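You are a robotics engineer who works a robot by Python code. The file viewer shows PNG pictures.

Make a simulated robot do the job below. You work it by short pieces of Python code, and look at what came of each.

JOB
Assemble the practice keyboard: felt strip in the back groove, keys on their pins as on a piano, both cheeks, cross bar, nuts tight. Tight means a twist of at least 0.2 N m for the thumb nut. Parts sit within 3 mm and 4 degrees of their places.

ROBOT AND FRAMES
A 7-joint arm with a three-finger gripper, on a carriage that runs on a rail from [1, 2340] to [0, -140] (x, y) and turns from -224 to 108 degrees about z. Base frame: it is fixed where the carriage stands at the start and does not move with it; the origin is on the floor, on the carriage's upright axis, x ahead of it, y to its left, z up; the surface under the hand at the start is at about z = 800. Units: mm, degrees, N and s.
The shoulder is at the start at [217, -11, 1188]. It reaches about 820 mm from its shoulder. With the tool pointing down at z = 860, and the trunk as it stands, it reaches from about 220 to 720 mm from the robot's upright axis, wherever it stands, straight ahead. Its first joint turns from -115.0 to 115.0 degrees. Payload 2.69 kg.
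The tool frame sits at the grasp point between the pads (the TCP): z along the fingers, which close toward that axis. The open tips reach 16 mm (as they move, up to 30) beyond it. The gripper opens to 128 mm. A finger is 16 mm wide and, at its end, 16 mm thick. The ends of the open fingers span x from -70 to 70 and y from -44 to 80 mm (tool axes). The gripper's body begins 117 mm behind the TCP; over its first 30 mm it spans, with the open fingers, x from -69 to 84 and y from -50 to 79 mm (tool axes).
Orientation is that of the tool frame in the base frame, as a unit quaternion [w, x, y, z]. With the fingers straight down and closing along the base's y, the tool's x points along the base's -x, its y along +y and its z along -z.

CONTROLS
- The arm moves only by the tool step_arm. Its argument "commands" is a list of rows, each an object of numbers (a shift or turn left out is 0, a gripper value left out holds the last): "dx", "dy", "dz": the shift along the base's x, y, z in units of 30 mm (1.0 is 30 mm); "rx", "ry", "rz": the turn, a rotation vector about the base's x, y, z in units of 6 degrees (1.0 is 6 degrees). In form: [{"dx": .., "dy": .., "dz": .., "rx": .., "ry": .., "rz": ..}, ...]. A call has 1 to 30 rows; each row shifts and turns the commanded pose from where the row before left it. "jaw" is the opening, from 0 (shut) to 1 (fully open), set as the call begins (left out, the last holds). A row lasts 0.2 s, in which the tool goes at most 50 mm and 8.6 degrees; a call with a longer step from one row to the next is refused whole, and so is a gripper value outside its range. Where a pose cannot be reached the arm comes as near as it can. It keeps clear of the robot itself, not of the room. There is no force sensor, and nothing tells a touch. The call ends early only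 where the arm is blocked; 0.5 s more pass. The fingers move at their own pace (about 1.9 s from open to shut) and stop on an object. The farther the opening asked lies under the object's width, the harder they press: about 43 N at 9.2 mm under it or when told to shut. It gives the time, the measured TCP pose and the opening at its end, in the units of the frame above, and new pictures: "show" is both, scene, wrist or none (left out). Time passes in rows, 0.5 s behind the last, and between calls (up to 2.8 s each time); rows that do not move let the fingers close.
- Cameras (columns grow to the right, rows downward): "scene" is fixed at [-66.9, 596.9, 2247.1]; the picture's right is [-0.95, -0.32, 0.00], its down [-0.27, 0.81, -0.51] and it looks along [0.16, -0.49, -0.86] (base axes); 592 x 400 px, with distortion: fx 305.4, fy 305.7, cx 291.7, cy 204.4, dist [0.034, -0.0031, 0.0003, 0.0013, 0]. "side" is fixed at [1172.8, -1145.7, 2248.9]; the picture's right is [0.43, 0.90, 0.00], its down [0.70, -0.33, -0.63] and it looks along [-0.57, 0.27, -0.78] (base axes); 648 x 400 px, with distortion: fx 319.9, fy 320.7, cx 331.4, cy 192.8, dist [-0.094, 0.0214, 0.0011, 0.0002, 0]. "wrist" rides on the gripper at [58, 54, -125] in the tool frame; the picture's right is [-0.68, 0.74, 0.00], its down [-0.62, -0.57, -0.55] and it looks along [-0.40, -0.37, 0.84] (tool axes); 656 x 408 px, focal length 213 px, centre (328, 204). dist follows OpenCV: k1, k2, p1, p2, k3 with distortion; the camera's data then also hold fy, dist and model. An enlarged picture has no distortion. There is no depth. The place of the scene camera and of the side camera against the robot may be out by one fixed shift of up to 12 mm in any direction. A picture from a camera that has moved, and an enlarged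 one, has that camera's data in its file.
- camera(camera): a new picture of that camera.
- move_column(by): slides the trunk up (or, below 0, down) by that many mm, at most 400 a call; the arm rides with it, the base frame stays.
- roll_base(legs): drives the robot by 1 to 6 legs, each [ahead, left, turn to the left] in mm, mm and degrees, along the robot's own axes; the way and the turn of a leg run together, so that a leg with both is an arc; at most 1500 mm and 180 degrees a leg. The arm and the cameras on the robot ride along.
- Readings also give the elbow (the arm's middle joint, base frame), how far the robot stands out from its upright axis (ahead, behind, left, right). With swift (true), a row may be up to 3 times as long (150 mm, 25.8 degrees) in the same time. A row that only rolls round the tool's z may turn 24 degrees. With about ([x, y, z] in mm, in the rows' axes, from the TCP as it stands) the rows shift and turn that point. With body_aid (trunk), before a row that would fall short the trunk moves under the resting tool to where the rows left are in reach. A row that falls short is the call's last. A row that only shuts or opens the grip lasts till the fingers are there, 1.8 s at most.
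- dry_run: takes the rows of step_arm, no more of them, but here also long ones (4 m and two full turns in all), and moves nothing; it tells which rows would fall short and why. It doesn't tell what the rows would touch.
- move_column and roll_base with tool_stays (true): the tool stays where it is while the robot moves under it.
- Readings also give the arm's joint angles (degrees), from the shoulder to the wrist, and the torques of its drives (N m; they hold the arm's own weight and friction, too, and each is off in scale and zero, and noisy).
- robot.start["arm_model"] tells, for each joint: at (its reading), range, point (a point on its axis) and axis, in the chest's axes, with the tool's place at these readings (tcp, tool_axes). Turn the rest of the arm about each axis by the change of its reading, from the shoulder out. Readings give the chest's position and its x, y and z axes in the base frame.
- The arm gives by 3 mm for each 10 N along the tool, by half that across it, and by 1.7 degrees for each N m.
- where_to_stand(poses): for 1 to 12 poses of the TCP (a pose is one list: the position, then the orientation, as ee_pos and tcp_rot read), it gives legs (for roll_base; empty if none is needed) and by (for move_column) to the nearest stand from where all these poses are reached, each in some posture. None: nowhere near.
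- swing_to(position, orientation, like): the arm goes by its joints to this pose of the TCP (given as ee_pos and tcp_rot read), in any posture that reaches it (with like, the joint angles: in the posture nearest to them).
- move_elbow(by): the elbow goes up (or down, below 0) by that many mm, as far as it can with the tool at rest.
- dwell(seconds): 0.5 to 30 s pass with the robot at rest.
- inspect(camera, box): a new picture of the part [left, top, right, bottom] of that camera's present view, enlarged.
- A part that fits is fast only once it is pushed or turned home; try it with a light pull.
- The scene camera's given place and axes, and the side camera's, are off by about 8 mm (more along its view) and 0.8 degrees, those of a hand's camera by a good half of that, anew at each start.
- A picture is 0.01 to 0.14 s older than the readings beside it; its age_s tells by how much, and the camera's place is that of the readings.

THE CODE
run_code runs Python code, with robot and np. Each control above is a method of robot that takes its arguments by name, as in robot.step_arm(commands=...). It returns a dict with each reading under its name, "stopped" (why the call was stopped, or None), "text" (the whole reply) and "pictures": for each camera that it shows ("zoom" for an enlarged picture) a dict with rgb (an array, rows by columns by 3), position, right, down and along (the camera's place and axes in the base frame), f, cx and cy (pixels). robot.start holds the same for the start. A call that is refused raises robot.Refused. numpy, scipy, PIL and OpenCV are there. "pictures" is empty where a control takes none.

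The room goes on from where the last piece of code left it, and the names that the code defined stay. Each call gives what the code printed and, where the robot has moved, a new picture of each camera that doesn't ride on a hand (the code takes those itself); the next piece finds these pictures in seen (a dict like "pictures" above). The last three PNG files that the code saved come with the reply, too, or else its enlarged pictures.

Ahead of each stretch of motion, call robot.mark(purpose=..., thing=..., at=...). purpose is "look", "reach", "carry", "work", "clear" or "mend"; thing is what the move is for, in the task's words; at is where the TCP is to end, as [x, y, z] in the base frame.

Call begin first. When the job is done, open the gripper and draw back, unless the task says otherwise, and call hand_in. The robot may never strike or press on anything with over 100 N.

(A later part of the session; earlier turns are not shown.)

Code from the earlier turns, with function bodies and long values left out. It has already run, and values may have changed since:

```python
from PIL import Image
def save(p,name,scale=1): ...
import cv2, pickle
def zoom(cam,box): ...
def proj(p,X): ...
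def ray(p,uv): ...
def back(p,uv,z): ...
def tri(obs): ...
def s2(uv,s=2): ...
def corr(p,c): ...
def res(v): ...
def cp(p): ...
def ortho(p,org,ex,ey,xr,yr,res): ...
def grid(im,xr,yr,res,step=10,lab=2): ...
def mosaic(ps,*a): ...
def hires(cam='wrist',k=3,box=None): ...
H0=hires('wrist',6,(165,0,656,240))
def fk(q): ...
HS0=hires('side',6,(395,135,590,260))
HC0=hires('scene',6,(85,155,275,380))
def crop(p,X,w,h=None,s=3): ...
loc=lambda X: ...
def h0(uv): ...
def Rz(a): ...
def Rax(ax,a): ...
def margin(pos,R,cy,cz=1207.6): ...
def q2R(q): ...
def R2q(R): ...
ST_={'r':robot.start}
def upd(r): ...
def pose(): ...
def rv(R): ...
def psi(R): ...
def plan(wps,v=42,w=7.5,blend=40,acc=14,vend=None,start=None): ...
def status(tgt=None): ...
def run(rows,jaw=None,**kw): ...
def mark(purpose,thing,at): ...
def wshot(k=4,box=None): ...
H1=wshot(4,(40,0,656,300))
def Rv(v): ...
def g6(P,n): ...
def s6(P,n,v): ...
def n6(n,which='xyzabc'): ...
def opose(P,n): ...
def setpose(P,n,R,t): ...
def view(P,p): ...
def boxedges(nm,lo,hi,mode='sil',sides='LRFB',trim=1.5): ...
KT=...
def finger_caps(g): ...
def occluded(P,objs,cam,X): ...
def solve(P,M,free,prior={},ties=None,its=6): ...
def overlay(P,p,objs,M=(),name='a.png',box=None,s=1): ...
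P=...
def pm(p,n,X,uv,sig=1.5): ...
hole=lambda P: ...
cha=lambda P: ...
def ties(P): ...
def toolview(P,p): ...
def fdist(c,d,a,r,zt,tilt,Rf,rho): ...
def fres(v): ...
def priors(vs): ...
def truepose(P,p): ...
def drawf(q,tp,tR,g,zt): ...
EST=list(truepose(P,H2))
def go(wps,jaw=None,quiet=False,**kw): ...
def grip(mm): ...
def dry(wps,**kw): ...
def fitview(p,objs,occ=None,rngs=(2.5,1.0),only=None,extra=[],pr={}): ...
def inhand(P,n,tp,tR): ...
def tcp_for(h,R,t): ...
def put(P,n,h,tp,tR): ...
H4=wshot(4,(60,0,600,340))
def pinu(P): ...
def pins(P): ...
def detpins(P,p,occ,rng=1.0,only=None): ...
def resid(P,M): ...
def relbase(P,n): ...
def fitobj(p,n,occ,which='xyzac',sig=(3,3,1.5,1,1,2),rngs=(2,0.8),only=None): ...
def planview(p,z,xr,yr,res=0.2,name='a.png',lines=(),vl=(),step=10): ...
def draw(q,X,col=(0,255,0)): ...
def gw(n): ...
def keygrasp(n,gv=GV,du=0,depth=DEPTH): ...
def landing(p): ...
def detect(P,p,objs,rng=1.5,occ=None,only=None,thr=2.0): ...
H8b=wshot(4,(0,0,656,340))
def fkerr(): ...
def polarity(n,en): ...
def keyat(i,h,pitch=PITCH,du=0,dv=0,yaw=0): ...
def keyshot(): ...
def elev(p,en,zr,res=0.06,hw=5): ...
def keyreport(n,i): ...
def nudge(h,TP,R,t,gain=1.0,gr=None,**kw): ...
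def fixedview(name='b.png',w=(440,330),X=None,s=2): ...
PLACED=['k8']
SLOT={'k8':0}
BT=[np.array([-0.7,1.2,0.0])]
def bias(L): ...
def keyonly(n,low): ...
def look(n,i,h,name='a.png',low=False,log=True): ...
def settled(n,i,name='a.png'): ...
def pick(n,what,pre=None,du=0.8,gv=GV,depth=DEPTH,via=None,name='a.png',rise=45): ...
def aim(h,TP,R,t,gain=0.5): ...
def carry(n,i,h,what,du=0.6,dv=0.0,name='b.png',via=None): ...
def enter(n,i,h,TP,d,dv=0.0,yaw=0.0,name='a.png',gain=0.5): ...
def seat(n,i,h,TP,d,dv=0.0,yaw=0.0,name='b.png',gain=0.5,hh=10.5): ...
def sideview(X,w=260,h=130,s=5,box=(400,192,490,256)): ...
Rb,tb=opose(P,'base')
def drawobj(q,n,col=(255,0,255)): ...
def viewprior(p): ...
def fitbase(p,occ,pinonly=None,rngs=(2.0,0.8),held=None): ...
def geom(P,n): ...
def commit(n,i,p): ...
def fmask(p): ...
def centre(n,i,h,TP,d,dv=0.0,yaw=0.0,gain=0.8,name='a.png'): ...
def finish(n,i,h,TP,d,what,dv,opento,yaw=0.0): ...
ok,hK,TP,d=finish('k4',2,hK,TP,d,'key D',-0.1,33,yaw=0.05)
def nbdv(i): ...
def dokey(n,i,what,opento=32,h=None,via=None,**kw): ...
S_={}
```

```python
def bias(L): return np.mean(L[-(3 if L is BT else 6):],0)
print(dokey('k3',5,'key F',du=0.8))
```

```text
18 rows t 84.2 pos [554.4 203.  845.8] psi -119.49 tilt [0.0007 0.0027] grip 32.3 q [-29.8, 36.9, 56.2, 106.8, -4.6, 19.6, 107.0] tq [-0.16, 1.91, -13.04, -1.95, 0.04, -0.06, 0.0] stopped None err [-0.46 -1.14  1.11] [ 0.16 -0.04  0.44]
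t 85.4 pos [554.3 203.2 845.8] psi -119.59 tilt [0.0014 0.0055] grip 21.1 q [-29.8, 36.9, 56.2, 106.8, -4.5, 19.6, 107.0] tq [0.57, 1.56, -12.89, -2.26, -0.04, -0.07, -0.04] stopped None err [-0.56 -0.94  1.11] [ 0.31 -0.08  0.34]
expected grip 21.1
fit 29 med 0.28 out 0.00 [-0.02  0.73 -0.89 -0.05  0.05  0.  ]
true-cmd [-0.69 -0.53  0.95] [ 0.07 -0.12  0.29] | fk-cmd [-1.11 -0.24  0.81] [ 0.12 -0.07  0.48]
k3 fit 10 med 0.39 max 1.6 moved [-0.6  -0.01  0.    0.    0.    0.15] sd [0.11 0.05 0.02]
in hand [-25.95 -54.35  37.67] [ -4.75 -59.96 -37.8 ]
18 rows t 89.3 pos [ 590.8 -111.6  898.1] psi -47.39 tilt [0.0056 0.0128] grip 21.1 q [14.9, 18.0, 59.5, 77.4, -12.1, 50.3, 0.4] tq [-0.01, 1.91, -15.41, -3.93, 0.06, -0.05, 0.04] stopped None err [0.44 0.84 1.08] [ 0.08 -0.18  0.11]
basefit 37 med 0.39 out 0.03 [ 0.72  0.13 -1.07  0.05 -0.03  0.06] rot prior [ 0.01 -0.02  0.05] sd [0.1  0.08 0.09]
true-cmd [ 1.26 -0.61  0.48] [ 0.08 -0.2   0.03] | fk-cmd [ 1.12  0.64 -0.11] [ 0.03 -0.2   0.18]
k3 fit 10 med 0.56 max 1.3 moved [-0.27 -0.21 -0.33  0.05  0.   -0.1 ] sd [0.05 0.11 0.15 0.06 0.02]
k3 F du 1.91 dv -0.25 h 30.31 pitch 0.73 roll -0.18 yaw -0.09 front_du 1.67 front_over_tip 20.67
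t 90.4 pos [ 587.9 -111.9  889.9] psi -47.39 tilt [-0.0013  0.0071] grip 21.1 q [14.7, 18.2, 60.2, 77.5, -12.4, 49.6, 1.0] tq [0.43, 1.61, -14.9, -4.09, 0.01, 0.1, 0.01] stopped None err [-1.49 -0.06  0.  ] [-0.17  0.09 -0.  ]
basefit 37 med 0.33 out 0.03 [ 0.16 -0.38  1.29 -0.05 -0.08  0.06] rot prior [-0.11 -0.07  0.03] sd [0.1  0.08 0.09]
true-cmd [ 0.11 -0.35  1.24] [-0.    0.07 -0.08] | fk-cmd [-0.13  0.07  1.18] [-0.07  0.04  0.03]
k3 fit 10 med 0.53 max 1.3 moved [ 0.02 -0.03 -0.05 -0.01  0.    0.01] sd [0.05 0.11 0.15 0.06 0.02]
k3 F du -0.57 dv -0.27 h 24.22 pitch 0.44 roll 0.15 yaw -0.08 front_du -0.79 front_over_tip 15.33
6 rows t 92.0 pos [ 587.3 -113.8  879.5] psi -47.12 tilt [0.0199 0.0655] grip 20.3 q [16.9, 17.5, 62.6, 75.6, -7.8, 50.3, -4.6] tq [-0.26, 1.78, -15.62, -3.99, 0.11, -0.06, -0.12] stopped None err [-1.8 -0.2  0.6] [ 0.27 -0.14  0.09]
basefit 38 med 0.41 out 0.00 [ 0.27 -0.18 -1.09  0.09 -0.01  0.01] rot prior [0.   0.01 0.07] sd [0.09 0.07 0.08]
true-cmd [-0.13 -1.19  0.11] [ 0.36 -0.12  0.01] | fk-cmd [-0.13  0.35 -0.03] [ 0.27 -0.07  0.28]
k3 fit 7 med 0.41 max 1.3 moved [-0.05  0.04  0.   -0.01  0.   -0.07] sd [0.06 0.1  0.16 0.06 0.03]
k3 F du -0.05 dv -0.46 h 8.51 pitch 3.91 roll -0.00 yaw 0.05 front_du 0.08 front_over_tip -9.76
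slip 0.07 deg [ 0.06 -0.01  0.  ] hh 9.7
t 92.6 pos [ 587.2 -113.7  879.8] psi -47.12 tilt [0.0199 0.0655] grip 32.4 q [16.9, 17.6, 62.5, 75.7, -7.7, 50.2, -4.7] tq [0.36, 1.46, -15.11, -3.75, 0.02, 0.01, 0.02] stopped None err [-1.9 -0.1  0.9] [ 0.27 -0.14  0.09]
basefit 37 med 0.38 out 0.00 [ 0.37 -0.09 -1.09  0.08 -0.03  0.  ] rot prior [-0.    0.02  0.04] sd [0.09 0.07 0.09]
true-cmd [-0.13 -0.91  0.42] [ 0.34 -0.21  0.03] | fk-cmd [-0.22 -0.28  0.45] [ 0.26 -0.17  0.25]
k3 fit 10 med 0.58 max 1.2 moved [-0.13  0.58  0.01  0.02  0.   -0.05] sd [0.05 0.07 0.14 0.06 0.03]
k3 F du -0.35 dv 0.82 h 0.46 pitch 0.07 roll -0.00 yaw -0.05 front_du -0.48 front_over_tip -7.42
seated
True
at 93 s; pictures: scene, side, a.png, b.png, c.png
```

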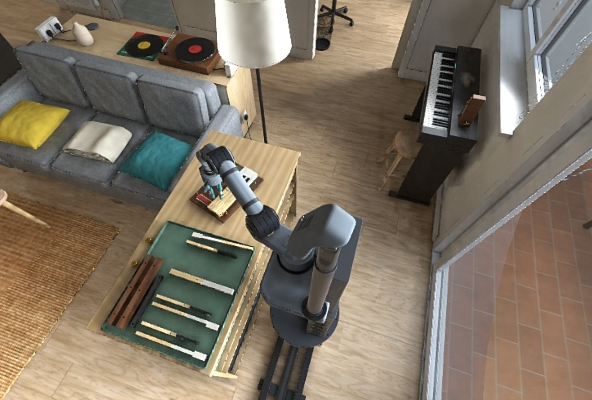

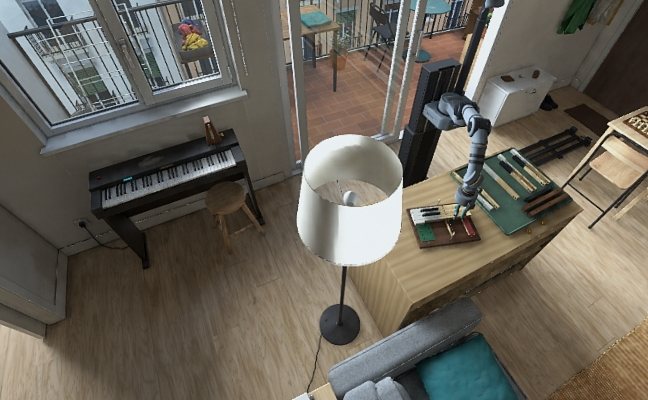

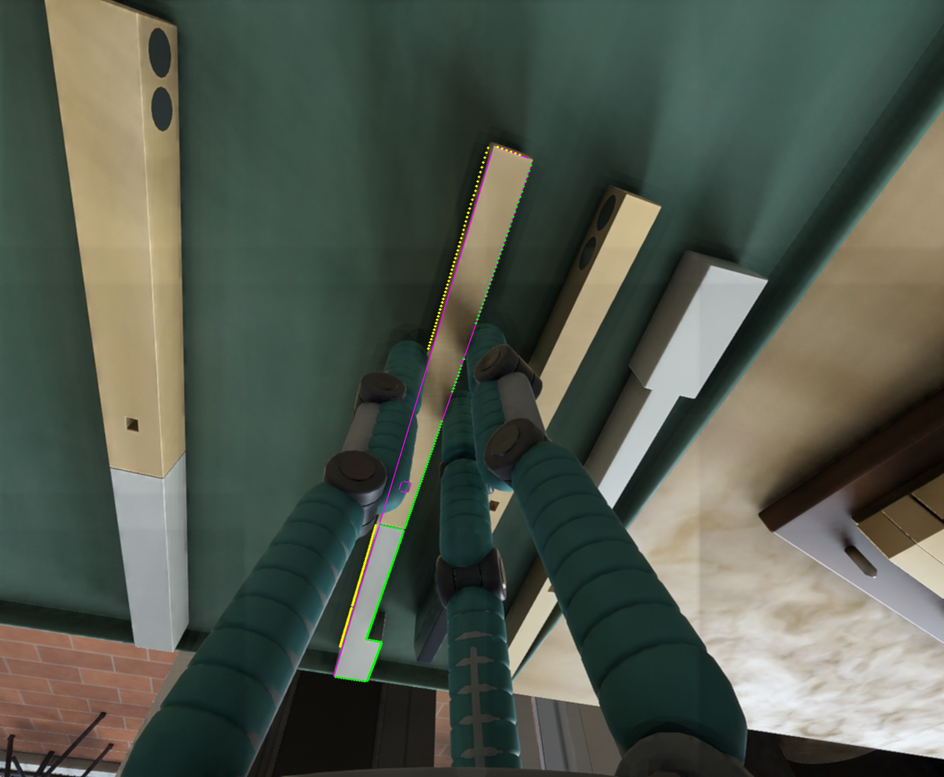

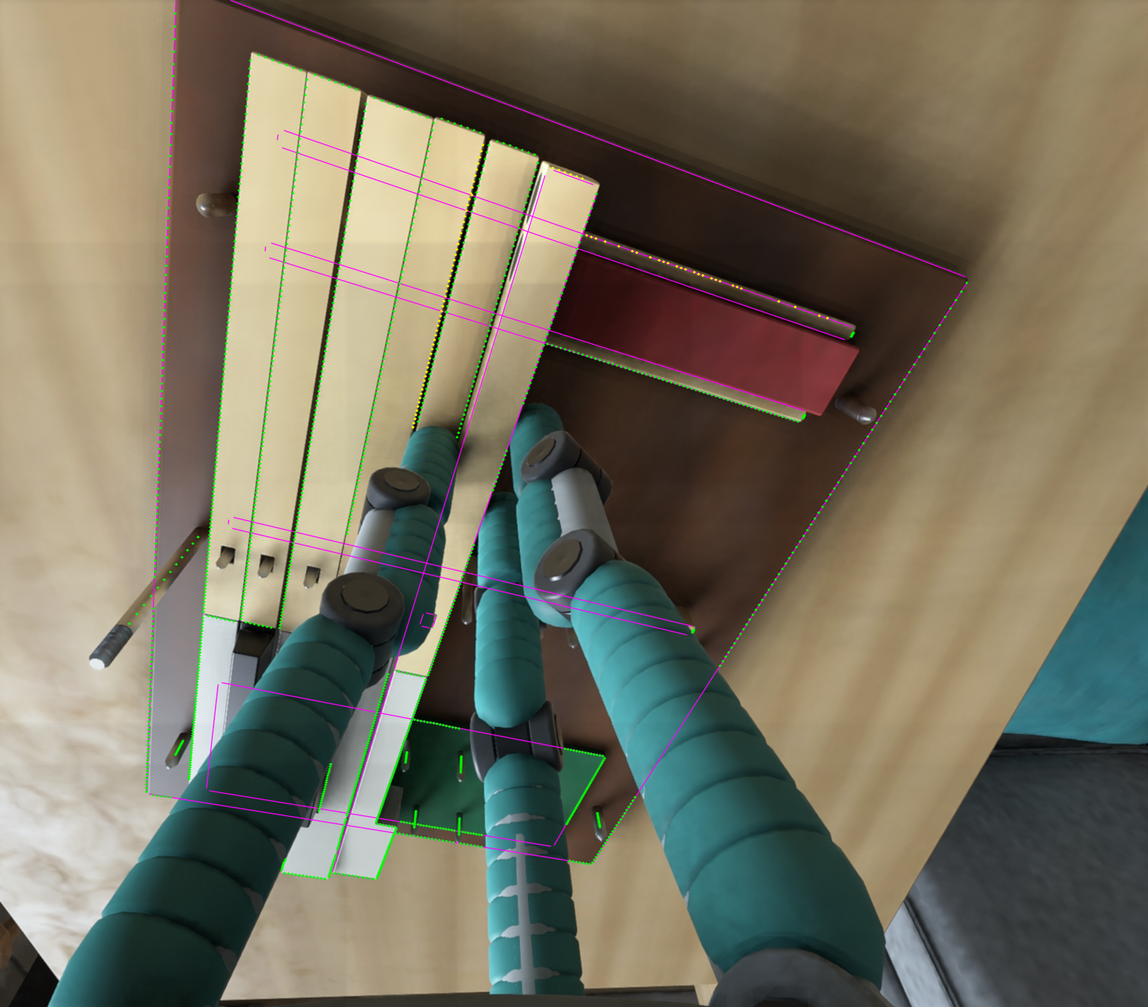

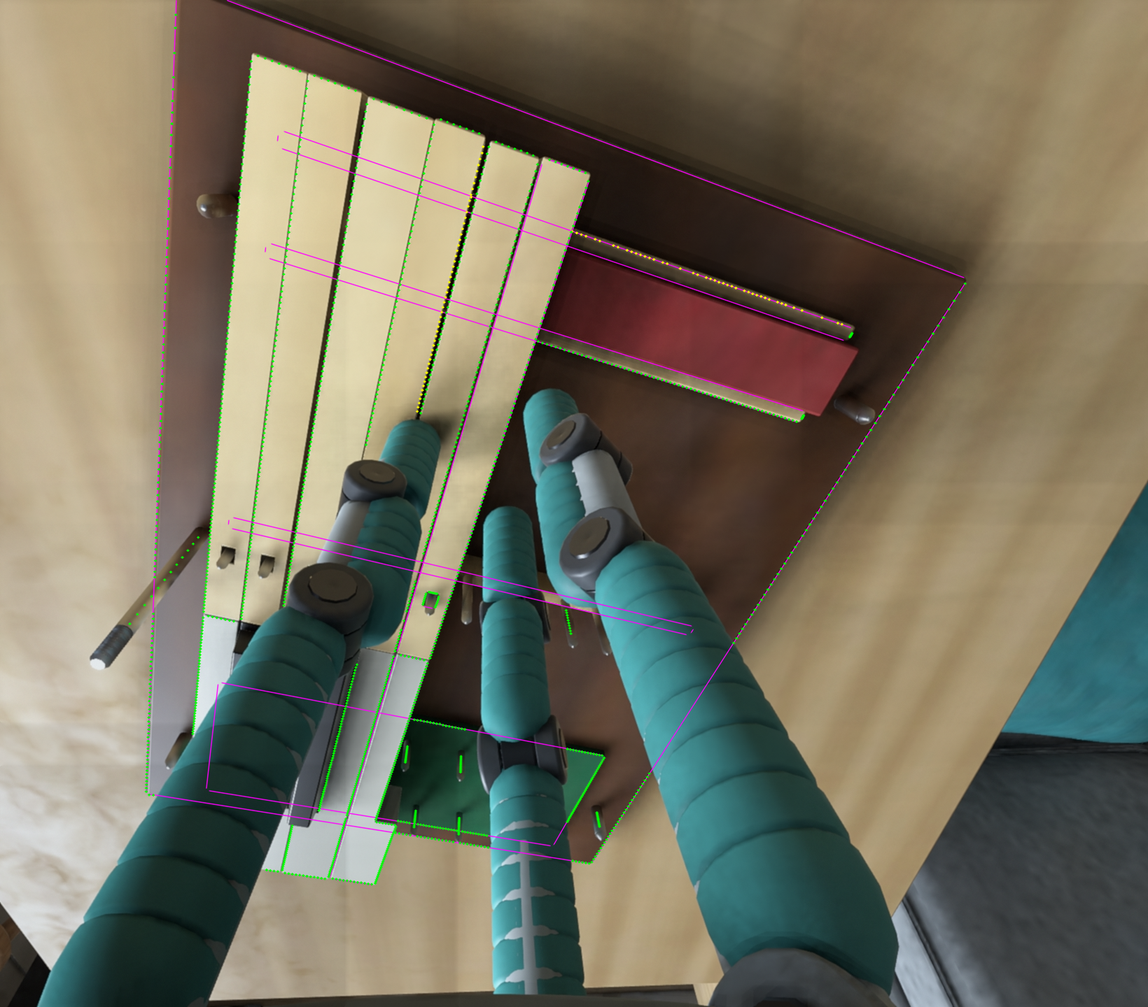

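```python
def dryl(wps):
    rows=[];pp,RR=EST
    for a,b in wps:
        d=(np.asarray(a)-pp)/30;e=rv(b@RR.T)/6;rows.append(dict(dx=float(d[0]),dy=float(d[1]),dz=float(d[2]),rx=float(e[0]),ry=float(e[1]),rz=float(e[2])));pp,RR=np.asarray(a),b
    t=robot.dry_run(commands=rows)['text'];print(t);return t
up=lambda g,z:(np.r_[g[0][:2],z],g[1])
g12,g13=keygrasp('k12',du=0.8),keygrasp('k13',du=0.8);hk=S_['h']
pl=lambda i:tcp_for(hk,*keyat(i,9.5))
txt=dryl([up(EST,930),up(g12,920),g12,up(g12,920),up(pl(6),948),pl(6),up(pl(6),930),up(g13,920),g13,up(g13,920),up(pl(7),948),pl(7),up(pl(8),948),pl(8)])
dryl([up(EST,930),up(pl(9),948),pl(9)])
if 'every row' in txt: print(dokey('k12',6,'key F sharp',du=0.8))
```

```text
every row is in reach
every row is in reach
25 rows t 97.9 pos [551.2 559.6 843.9] psi -119.74 tilt [ 0.0047 -0.0042] grip 32.4 q [-47.5, 11.9, 71.4, 64.1, -14.0, 51.7, 141.9] tq [-0.07, 1.82, -16.0, -3.9, 0.02, -0.1, 0.08] stopped None err [-2.92 -0.17 -0.49] [-0.24 -0.27  0.21]
t 99.1 pos [551.1 559.9 844. ] psi -119.74 tilt [ 0.0065 -0.0032] grip 20.9 q [-47.6, 12.0, 71.3, 64.2, -13.9, 51.6, 141.9] tq [0.56, 1.64, -15.72, -4.05, -0.11, -0.01, 0.0] stopped None err [-3.02  0.13 -0.39] [-0.18 -0.37  0.21]
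expected grip 21.1
fit 35 med 0.41 out 0.00 [ 0.    0.83  0.37 -0.06  0.   -0.01]
true-cmd [-2.61  0.72  0.28] [-0.06 -0.31  0.12] | fk-cmd [-3.27  0.31  0.37] [-0.05 -0.31  0.29]
k12 fit 4 med 0.64 max 1.4 moved [ 0.01 -0.03  0.    0.    0.    0.15] sd [0.12 0.13 0.08]
in hand [-24.57 -52.1   36.51] [ -4.73 -57.21 -36.82]
25 rows t 104.5 pos [ 602.5 -116.4  896.9] psi -47.39 tilt [0.0083 0.0138] grip 20.5 q [16.8, 15.2, 61.2, 73.2, -12.8, 53.2, 0.3] tq [0.98, 1.24, -15.11, -4.46, -0.01, 0.13, -0.04] stopped None err [0.05 1.67 0.78] [-0.01 -0.2   0.03]
basefit 40 med 0.25 out 0.04 [ 0.15 -0.83  0.65  0.06 -0.03 -0.03] rot prior [ 0.01 -0.02 -0.02] sd [0.1  0.07 0.09]
true-cmd [0.08 1.84 1.4 ] [ 0.03 -0.19  0.01] | fk-cmd [0.02 2.63 1.08] [-0.03 -0.18  0.19]
k12 fit 4 med 0.18 max 0.4 moved [-0.07 -0.12 -0.43  0.01  0.   -0.05] sd [0.11 0.11 0.15 0.28 0.08]
k12 F# du 0.03 dv 2.81 h 31.30 pitch 0.63 roll -0.14 yaw 0.02 front_du 0.06 front_over_tip 22.43
t 105.6 pos [ 600.  -117.9  890.1] psi -47.28 tilt [0.0101 0.0131] grip 20.5 q [17.0, 15.4, 62.0, 73.4, -12.4, 51.9, 0.1] tq [0.71, 1.92, -15.2, -3.49, 0.02, 0.18, 0.04] stopped None err [-1.85  0.82  1.48] [-0.02 -0.37  0.11]
basefit 40 med 0.38 out 0.03 [-0.18 -1.41  0.14 -0.    0.05 -0.04] rot prior [-0.04  0.05 -0.03] sd [0.09 0.07 0.09]
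true-cmd [-1.06 -0.08  1.48] [ 0.   -0.36  0.13] | fk-cmd [-1.65  0.28  1.51] [-0.06 -0.34  0.32]
k12 fit 4 med 0.12 max 0.2 moved [ 0.04 -0.03 -0.06 -0.02  0.    0.03] sd [0.11 0.11 0.15 0.28 0.08]
k12 F# du -0.61 dv -0.20 h 23.83 pitch 0.58 roll -0.25 yaw 0.19 front_du -0.25 front_over_tip 15.06
6 rows t 107.3 pos [ 601.1 -118.8  880.9] psi -47.12 tilt [0.0191 0.0636] grip 20.7 q [19.0, 14.5, 64.5, 70.4, -9.2, 54.0, -4.2] tq [-0.15, 1.21, -15.66, -4.27, 0.2, 0.01, -0.08] stopped None err [-0.62  1.06  2.15] [-0.   -0.1   0.28]
basefit 42 med 0.41 out 0.00 [ 0.13 -1.45  0.05 -0.08  0.07  0.01] rot prior [-0.05 -0.03 -0.  ] sd [0.09 0.06 0.08]
true-cmd [-0.37 -0.05  2.02] [-0.01 -0.01  0.19] | fk-cmd [-0.56  0.19  1.75] [ 0.01 -0.13  0.31]
k12 fit 3 med 0.01 max 0.1 moved [-0.    0.02 -0.   -0.    0.   -0.01] sd [0.11 0.1  0.16 0.3  0.09]
k12 F# du -0.02 dv 0.89 h 11.73 pitch 3.45 roll 0.17 yaw 0.17 front_du 0.30 front_over_tip -2.47
slip 0.01 deg [0.01 0.01 0.  ] hh 10.8
t 107.9 pos [ 601.2 -118.7  880.9] psi -47.12 tilt [0.0199 0.0655] grip 32.4 q [19.0, 14.5, 64.5, 70.3, -9.2, 54.1, -4.3] tq [0.2, 1.3, -15.3, -4.1, 0.09, 0.09, 0.04] stopped None err [-0.52  1.16  2.15] [ 0.1  -0.14  0.28]
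basefit 44 med 0.30 out 0.00 [ 0.12 -1.53 -0.11  0.01 -0.06  0.02] rot prior [-0.05 -0.04  0.04] sd [0.08 0.06 0.08]
true-cmd [-0.23 -0.04  1.91] [ 0.13 -0.17  0.18] | fk-cmd [-0.22  0.12  2.09] [ 0.02 -0.17  0.37]
k12 fit 6 med 0.15 max 0.4 moved [-0.17  0.72 -0.3   0.2   0.    0.  ] sd [0.08 0.1  0.15 0.42 0.09]
k12 F# du -0.40 dv 0.94 h 0.15 pitch 0.25 roll -0.00 yaw 0.00 front_du -0.40 front_over_tip -8.00
seated
True
at 108 s; pictures: scene, side, a.png, b.png, c.png
```

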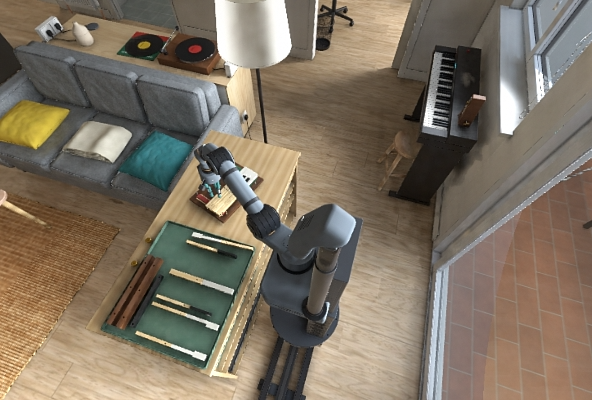

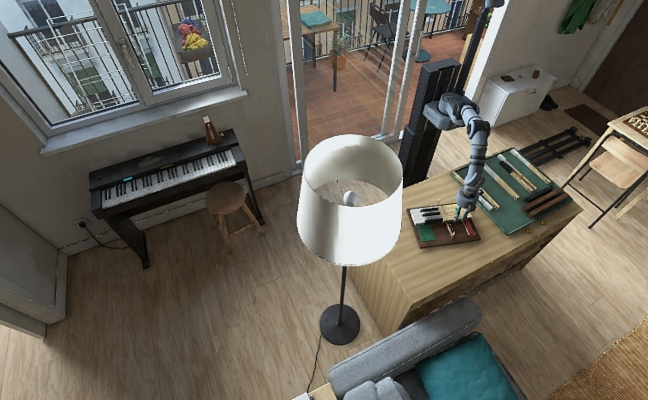

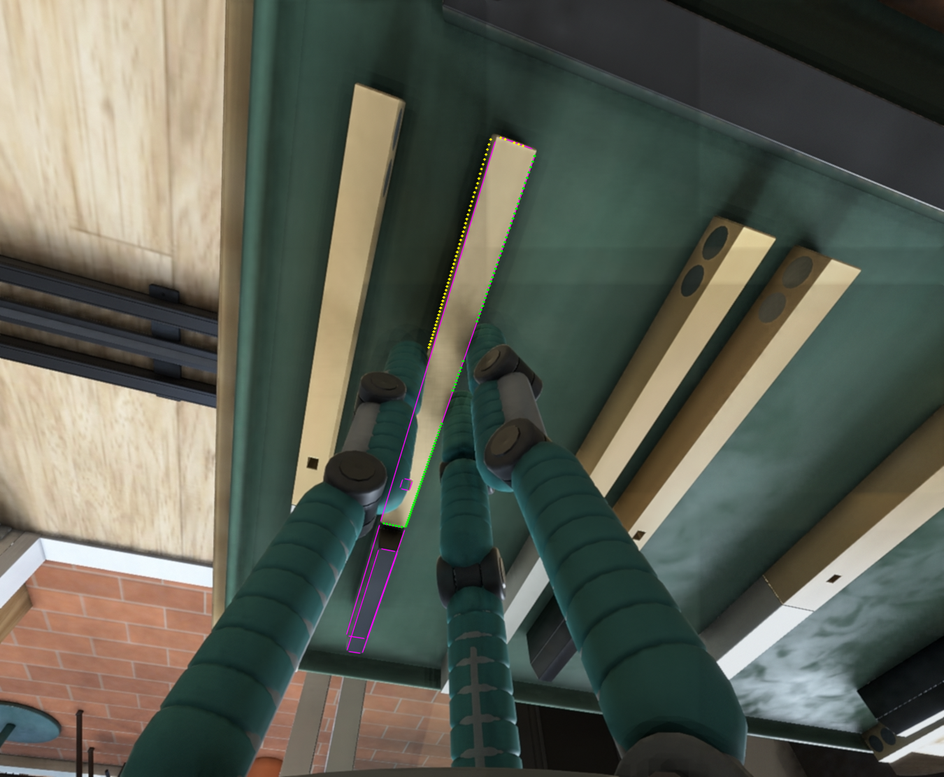

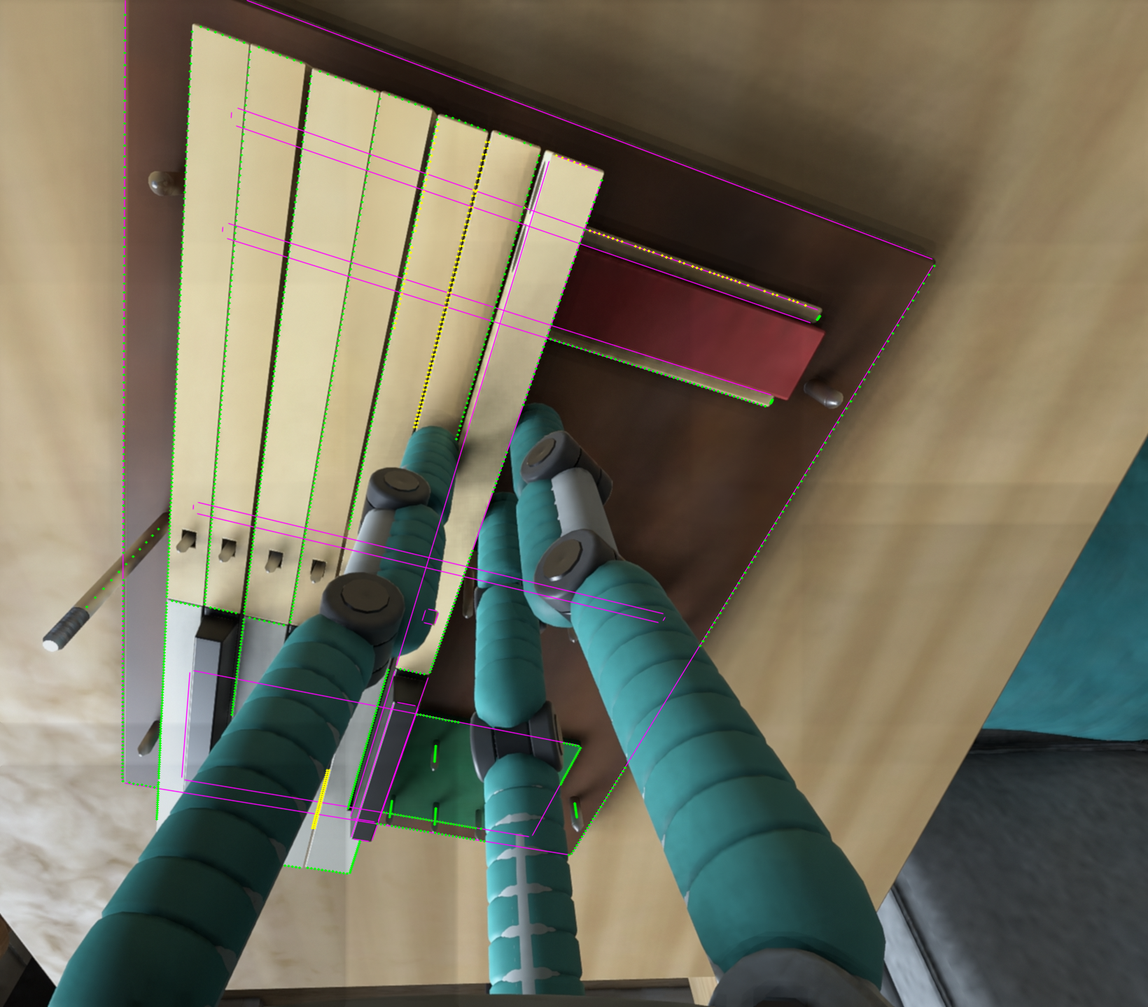

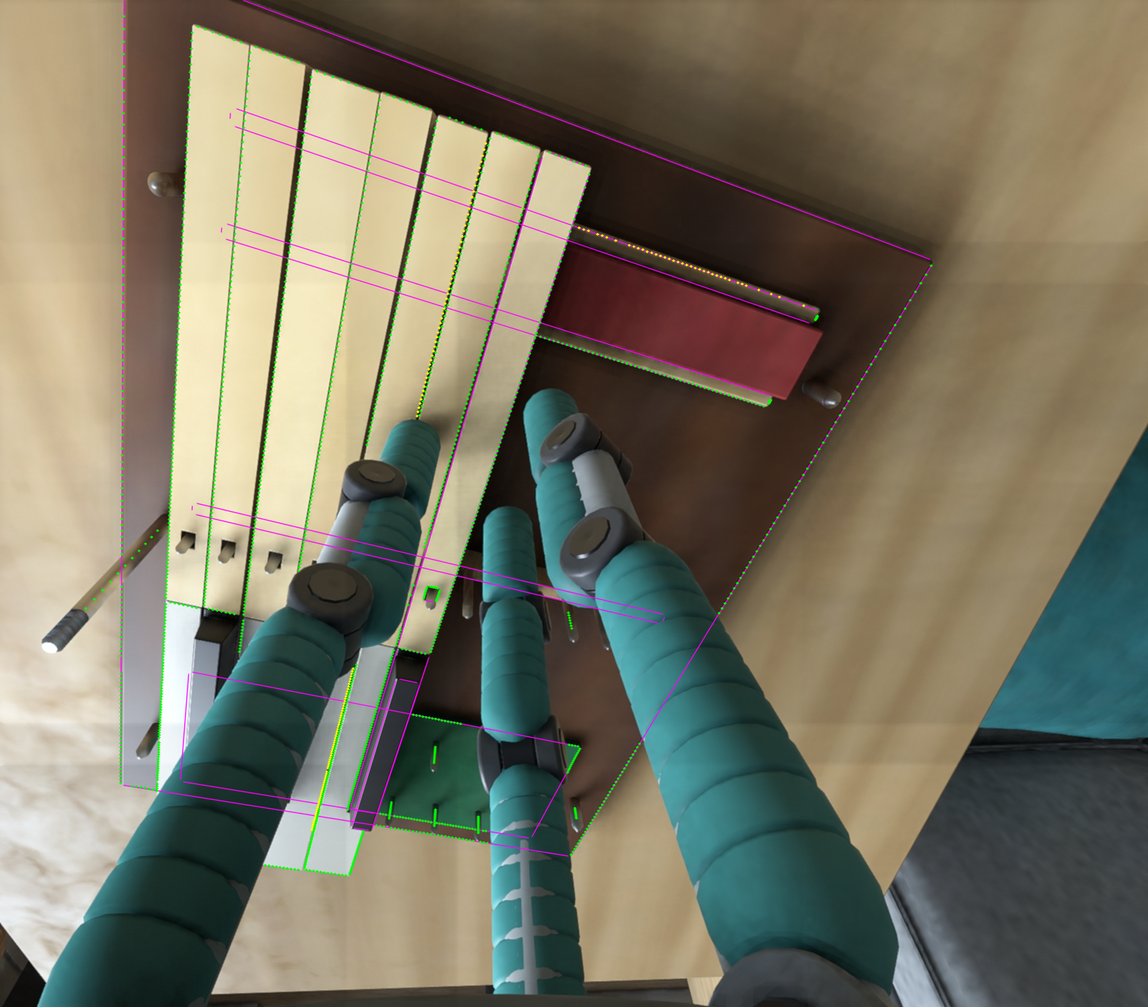

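```python
def strip(p,z,xr,yr,res=0.15):
    im,_=ortho(view(P,p),[0,0,z],[1,0,0],[0,1,0],xr,yr,res);return grid(cv2.convertScaleAbs(im,alpha=1.5),xr,yr,res,5,1)
rows_=[]
for z in(812,820):
    rows_.append(np.hstack([strip(p,z,xr,(65,115)) for p,xr in((H0,(640,680)),(H1,(640,680)),(H4,(640,680)),(HC0,(640,680)),(HS0,(640,680)),(H1,(390,430)))]))
Image.fromarray(np.vstack(rows_)).save('a.png')
print([view(P,p)['position'].round(0) for p in(H0,H1,H4,HC0,HS0)])
Image.fromarray(np.hstack([strip(p,815,xr,(595,660)) for p,xr in((HC0,(520,580)),(H8b,(500,560)),(HS0,(520,580)))])).save('b.png')
```

```text
[array([ 524.,  -17., 1230.]), array([ 524.,  152., 1229.]), array([ 702.,  -80., 1002.]), array([ -68.,  591., 2233.]), array([ 1174., -1152.,  2245.])]
at 108 s; pictures: a.png, b.png
```

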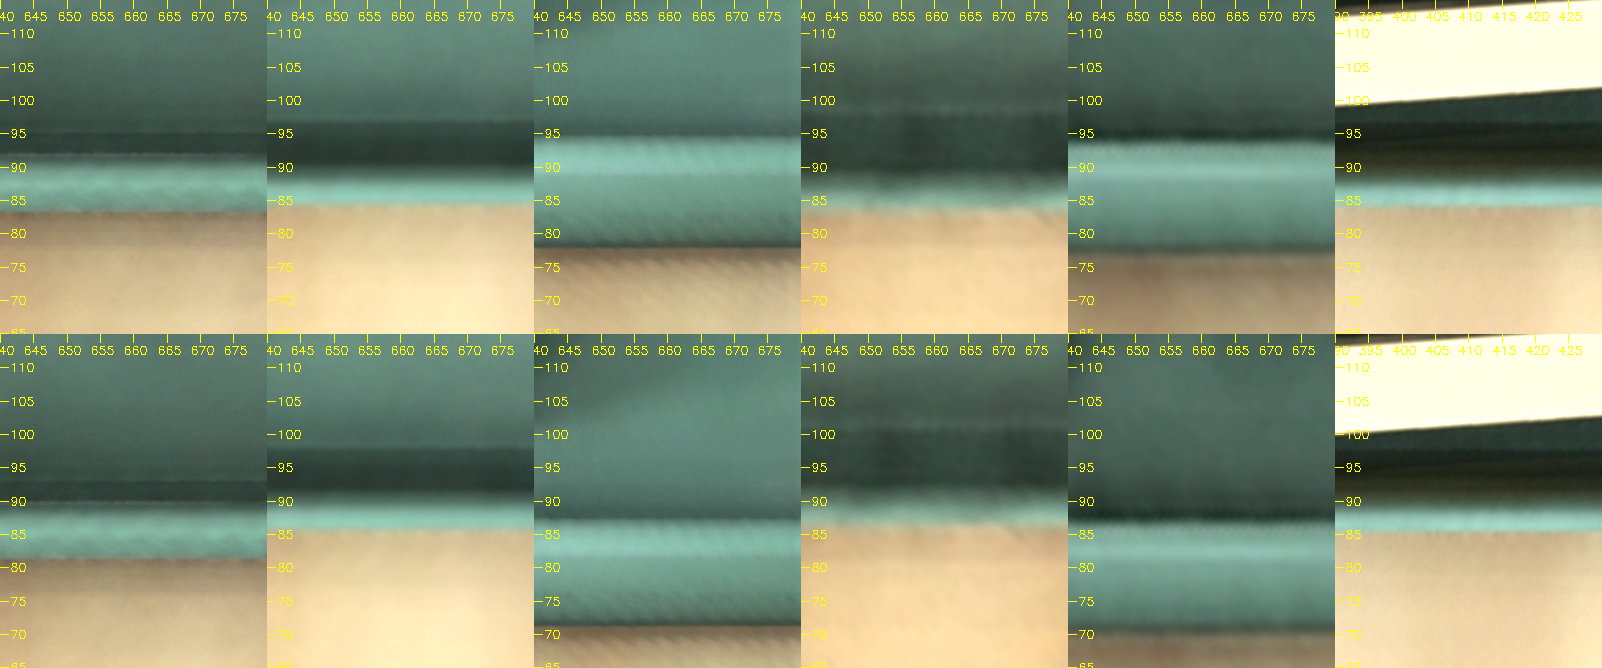

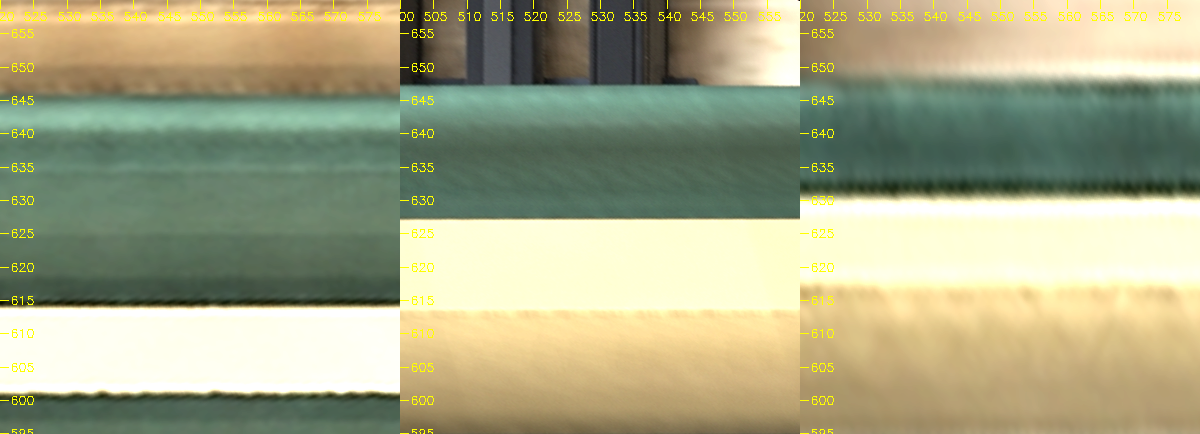

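```python
BT.append(np.array([-2.6,0.7,0.4]))
print(dokey('k13',7,'key G',du=0.8))
```

```text
26 rows t 113.6 pos [553.6 601.4 846.7] psi -119.84 tilt [-0.0017 -0.001 ] grip 32.4 q [-45.9, 6.1, 78.4, 46.6, -17.6, 64.7, 141.9] tq [0.86, 1.22, -16.44, -4.83, -0.08, 0.08, -0.03] stopped None err [-0.62 -0.23  1.98] [-0.06  0.1   0.04]
t 114.6 pos [553.6 601.6 846.5] psi -119.84 tilt [-0.0027  0.0007] grip 20.7 q [-45.9, 6.1, 78.4, 46.6, -17.5, 64.7, 142.0] tq [0.46, 1.5, -16.28, -4.61, -0.08, 0.01, -0.01] stopped None err [-0.62 -0.03  1.78] [0.04 0.16 0.04]
expected grip 21.0
fit 36 med 0.47 out 0.00 [-1.26  1.62  0.25 -0.05  0.02  0.11]
true-cmd [-1.48  1.04  1.61] [-0.07  0.14 -0.  ] | fk-cmd [-2.27  0.18  1.29] [-0.09  0.2   0.07]
k13 fit 10 med 0.48 max 1.4 moved [-0.01 -0.07  0.    0.    0.    0.16] sd [0.11 0.05 0.03]
in hand [-25.11 -52.95  38.62] [ -4.68 -58.5  -38.48]
26 rows t 120.1 pos [ 613.9 -122.5  897.2] psi -47.54 tilt [0.0051 0.0065] grip 20.7 q [18.6, 12.5, 63.8, 66.9, -14.9, 57.7, 0.6] tq [0.43, 1.46, -15.68, -4.73, -0.01, -0.03, 0.02] stopped None err [-1.69 -0.36 -0.39] [ 0.04 -0.23 -0.04]
basefit 32 med 0.38 out 0.05 [ 1.19 -0.47  0.76 -0.01 -0.02  0.08] rot prior [-0.02 -0.08  0.03] sd [0.11 0.08 0.12]
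true-cmd [-1.46 -0.74  0.24] [ 0.05 -0.03 -0.03] | fk-cmd [-1.29 -0.56 -0.08] [ 0.03 -0.05  0.08]
k13 fit 11 med 0.56 max 1.9 moved [-0.22  0.22  0.3   0.1   0.   -0.1 ] sd [0.05 0.1  0.15 0.06 0.02]
k13 G du -0.85 dv -1.11 h 30.77 pitch 0.64 roll 0.10 yaw -0.15 front_du -1.37 front_over_tip 21.34
t 121.3 pos [ 614.  -123.9  891. ] psi -47.54 tilt [0.0051 0.0065] grip 20.7 q [18.6, 12.5, 64.8, 66.5, -14.7, 57.0, 0.8] tq [0.39, 1.43, -15.8, -4.79, 0.04, 0.06, -0.03] stopped None err [-1.65 -2.06  1.13] [ 0.18 -0.23 -0.15]
basefit 41 med 0.31 out 0.00 [ 0.82 -0.17 -0.23 -0.1  -0.1  -0.01] rot prior [-0.11 -0.08 -0.03] sd [0.09 0.07 0.09]
true-cmd [-0.52 -1.07  1.19] [ 0.23 -0.09 -0.15] | fk-cmd [-1.19 -1.03  0.77] [ 0.18 -0.04 -0.01]
k13 fit 11 med 0.50 max 2.1 moved [-0.    0.02  0.06  0.03  0.   -0.  ] sd [0.05 0.1  0.15 0.06 0.02]
k13 G du 0.11 dv -0.79 h 24.01 pitch 0.72 roll 0.05 yaw -0.17 front_du -0.46 front_over_tip 14.38
6 rows t 122.8 pos [ 614.1 -124.9  880.2] psi -47.50 tilt [0.0171 0.0536] grip 20.3 q [20.4, 11.8, 67.1, 64.0, -11.5, 58.4, -3.1] tq [0.76, 1.26, -16.22, -5.44, -0.03, -0.61, -0.18] stopped None err [-0.72 -1.54  1.94] [ 0.13 -0.06 -0.26]
basefit 39 med 0.36 out 0.00 [ 0.41 -1.21  0.73 -0.17  0.02 -0.02] rot prior [-0.07  0.01 -0.09] sd [0.08 0.06 0.09]
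true-cmd [ 0.17 -0.79  3.49] [ 0.13  0.05 -0.18] | fk-cmd [ 0.06 -0.13  2.44] [ 0.25  0.08 -0.1 ]
k13 fit 8 med 0.31 max 1.2 moved [-0.23  0.06  0.13 -0.12  0.   -0.21] sd [0.05 0.1  0.15 0.06 0.03]
k13 G du 0.11 dv -0.11 h 12.10 pitch 3.34 roll 0.16 yaw -0.30 front_du -0.81 front_over_tip -4.64
slip 0.25 deg [ 0.2  -0.13 -0.13] hh 9.5
NOT released
False
at 123 s; pictures: scene, side, a.png, b.png
```

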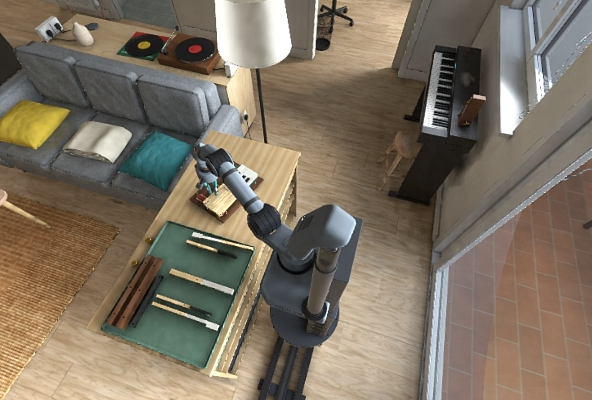

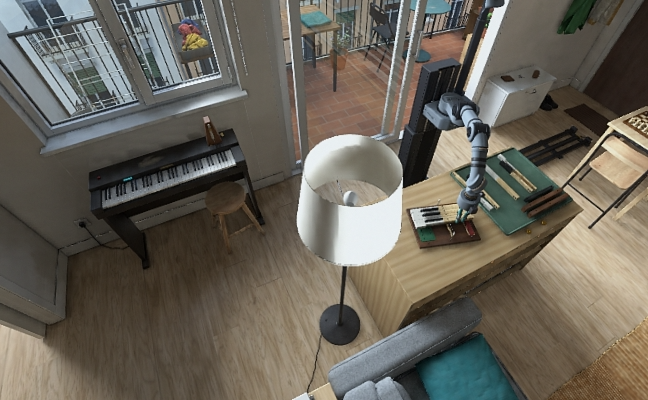

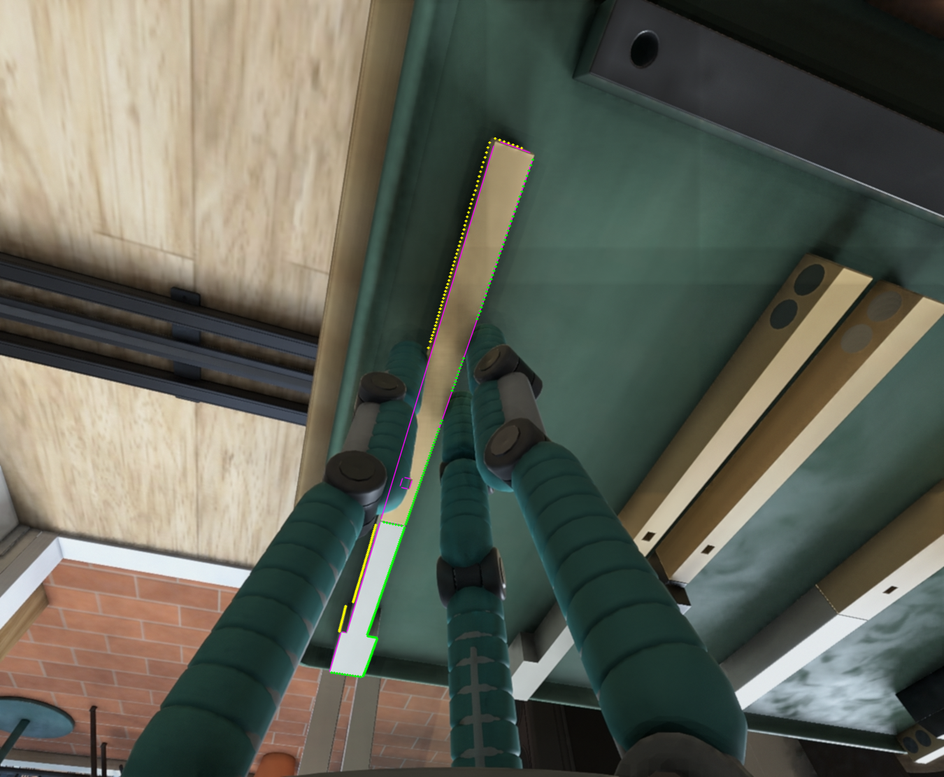

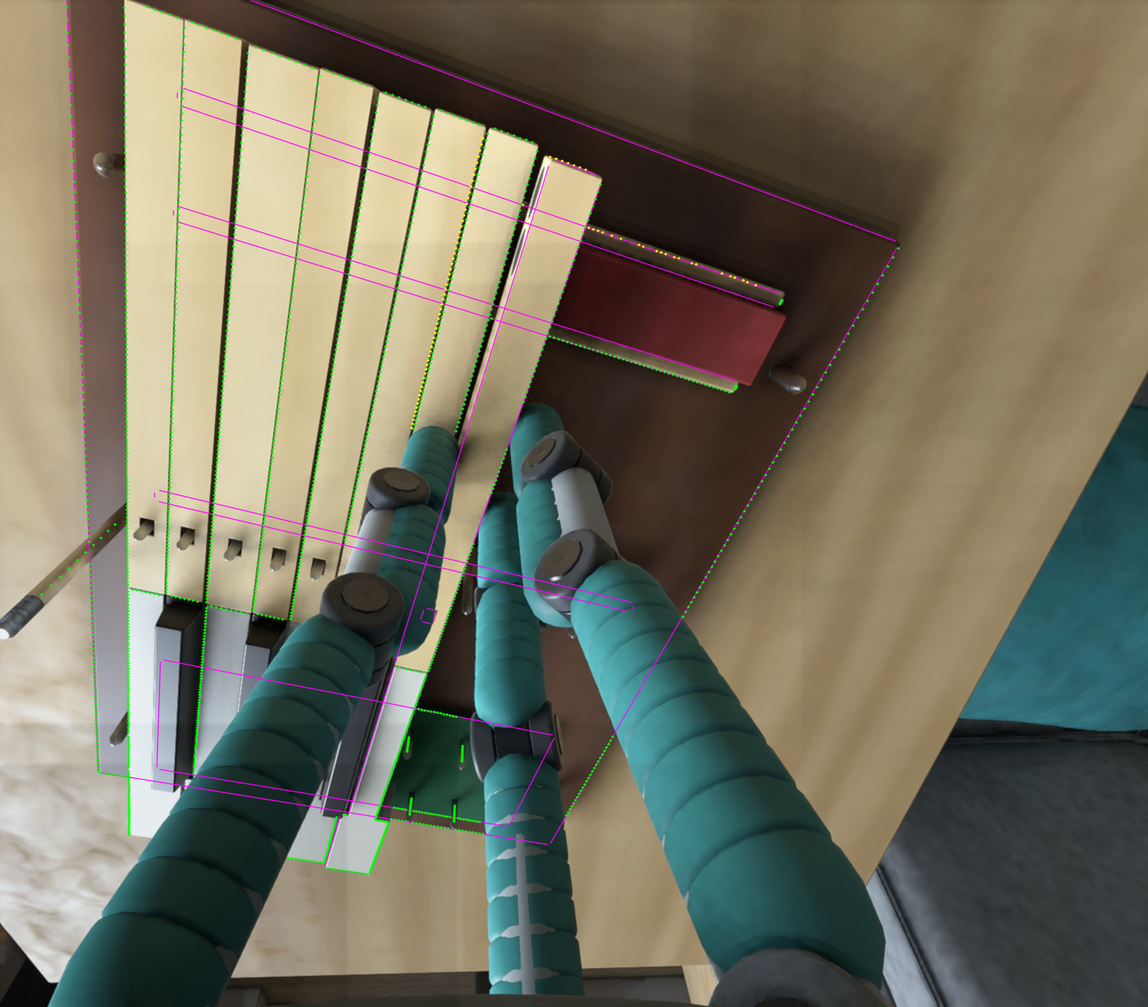

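```python
q=sideview(tb+Rb@[5,-40,30],330,150,5)
raw=q['rgb'].copy();drawobj(q,'k3');drawobj(q,'k13',(0,255,0));Image.fromarray(np.vstack([raw,q['rgb']])).save('a.png')
```

```text
at 123 s; pictures: a.png
```

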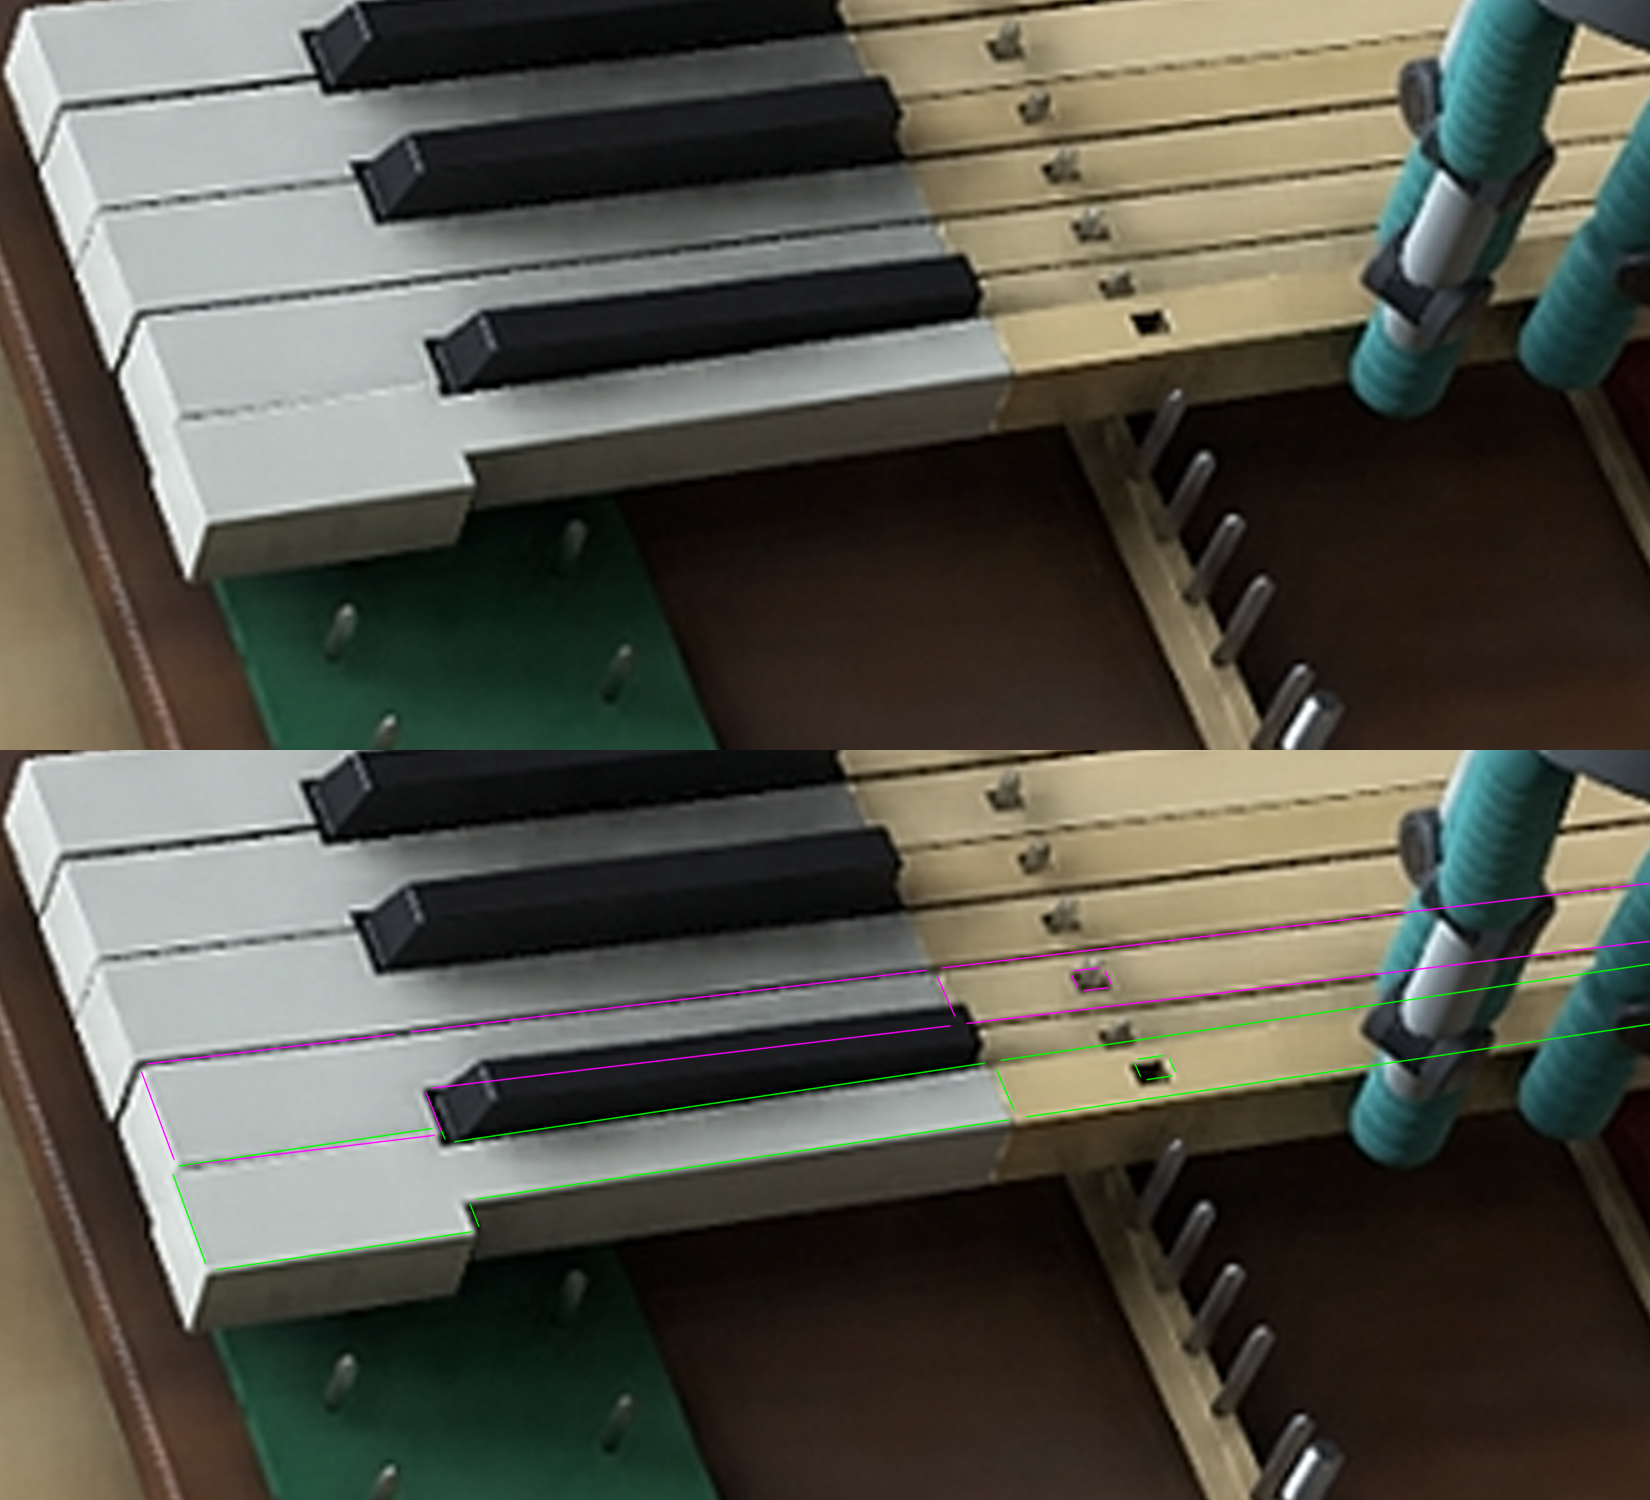

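```python
def release(n,i,what,opento=32):
    mark('clear',what,EST[0]+[0,0,40]);grip(opento)
    H,TP,d=settled(n,i,'c.png')
    ok=abs(d['h']-0.3)<1.0 and abs(d['pitch'])<0.6 and abs(d['du'])<0.9 and abs(d['front_du'])<1.1
    if ok:commit(n,i,H)
    print('seated' if ok else 'NOT seated');return ok
release('k13',7,'key G',31)
```

```text
t 123.4 pos [ 614.8 -126.7  880.8] psi -46.88 tilt [0.0157 0.0564] grip 31.4 q [20.6, 11.7, 67.3, 63.6, -11.6, 58.7, -3.8] tq [0.15, 1.77, -15.86, -4.07, 0.14, -0.03, -0.02] stopped None err [-0.02 -3.34  2.54] [ 0.27 -0.02  0.36]
basefit 41 med 0.38 out 0.00 [ 1.33 -0.79  0.2   0.06  0.04 -0.01] rot prior [0.01 0.05 0.01] sd [0.08 0.07 0.08]
true-cmd [ 1.04 -2.33  2.71] [0.32 0.02 0.27] | fk-cmd [-0.13 -1.58  2.17] [0.27 0.09 0.43]
k13 fit 10 med 0.46 max 0.9 moved [-0.06 -0.34  0.43  0.42  0.   -0.3 ] sd [0.05 0.07 0.14 0.06 0.03]
k13 G du 0.15 dv -0.04 h 0.88 pitch 0.47 roll 0.00 yaw -0.30 front_du -0.77 front_over_tip -8.07
seated
at 123 s; pictures: scene, side, c.png
```

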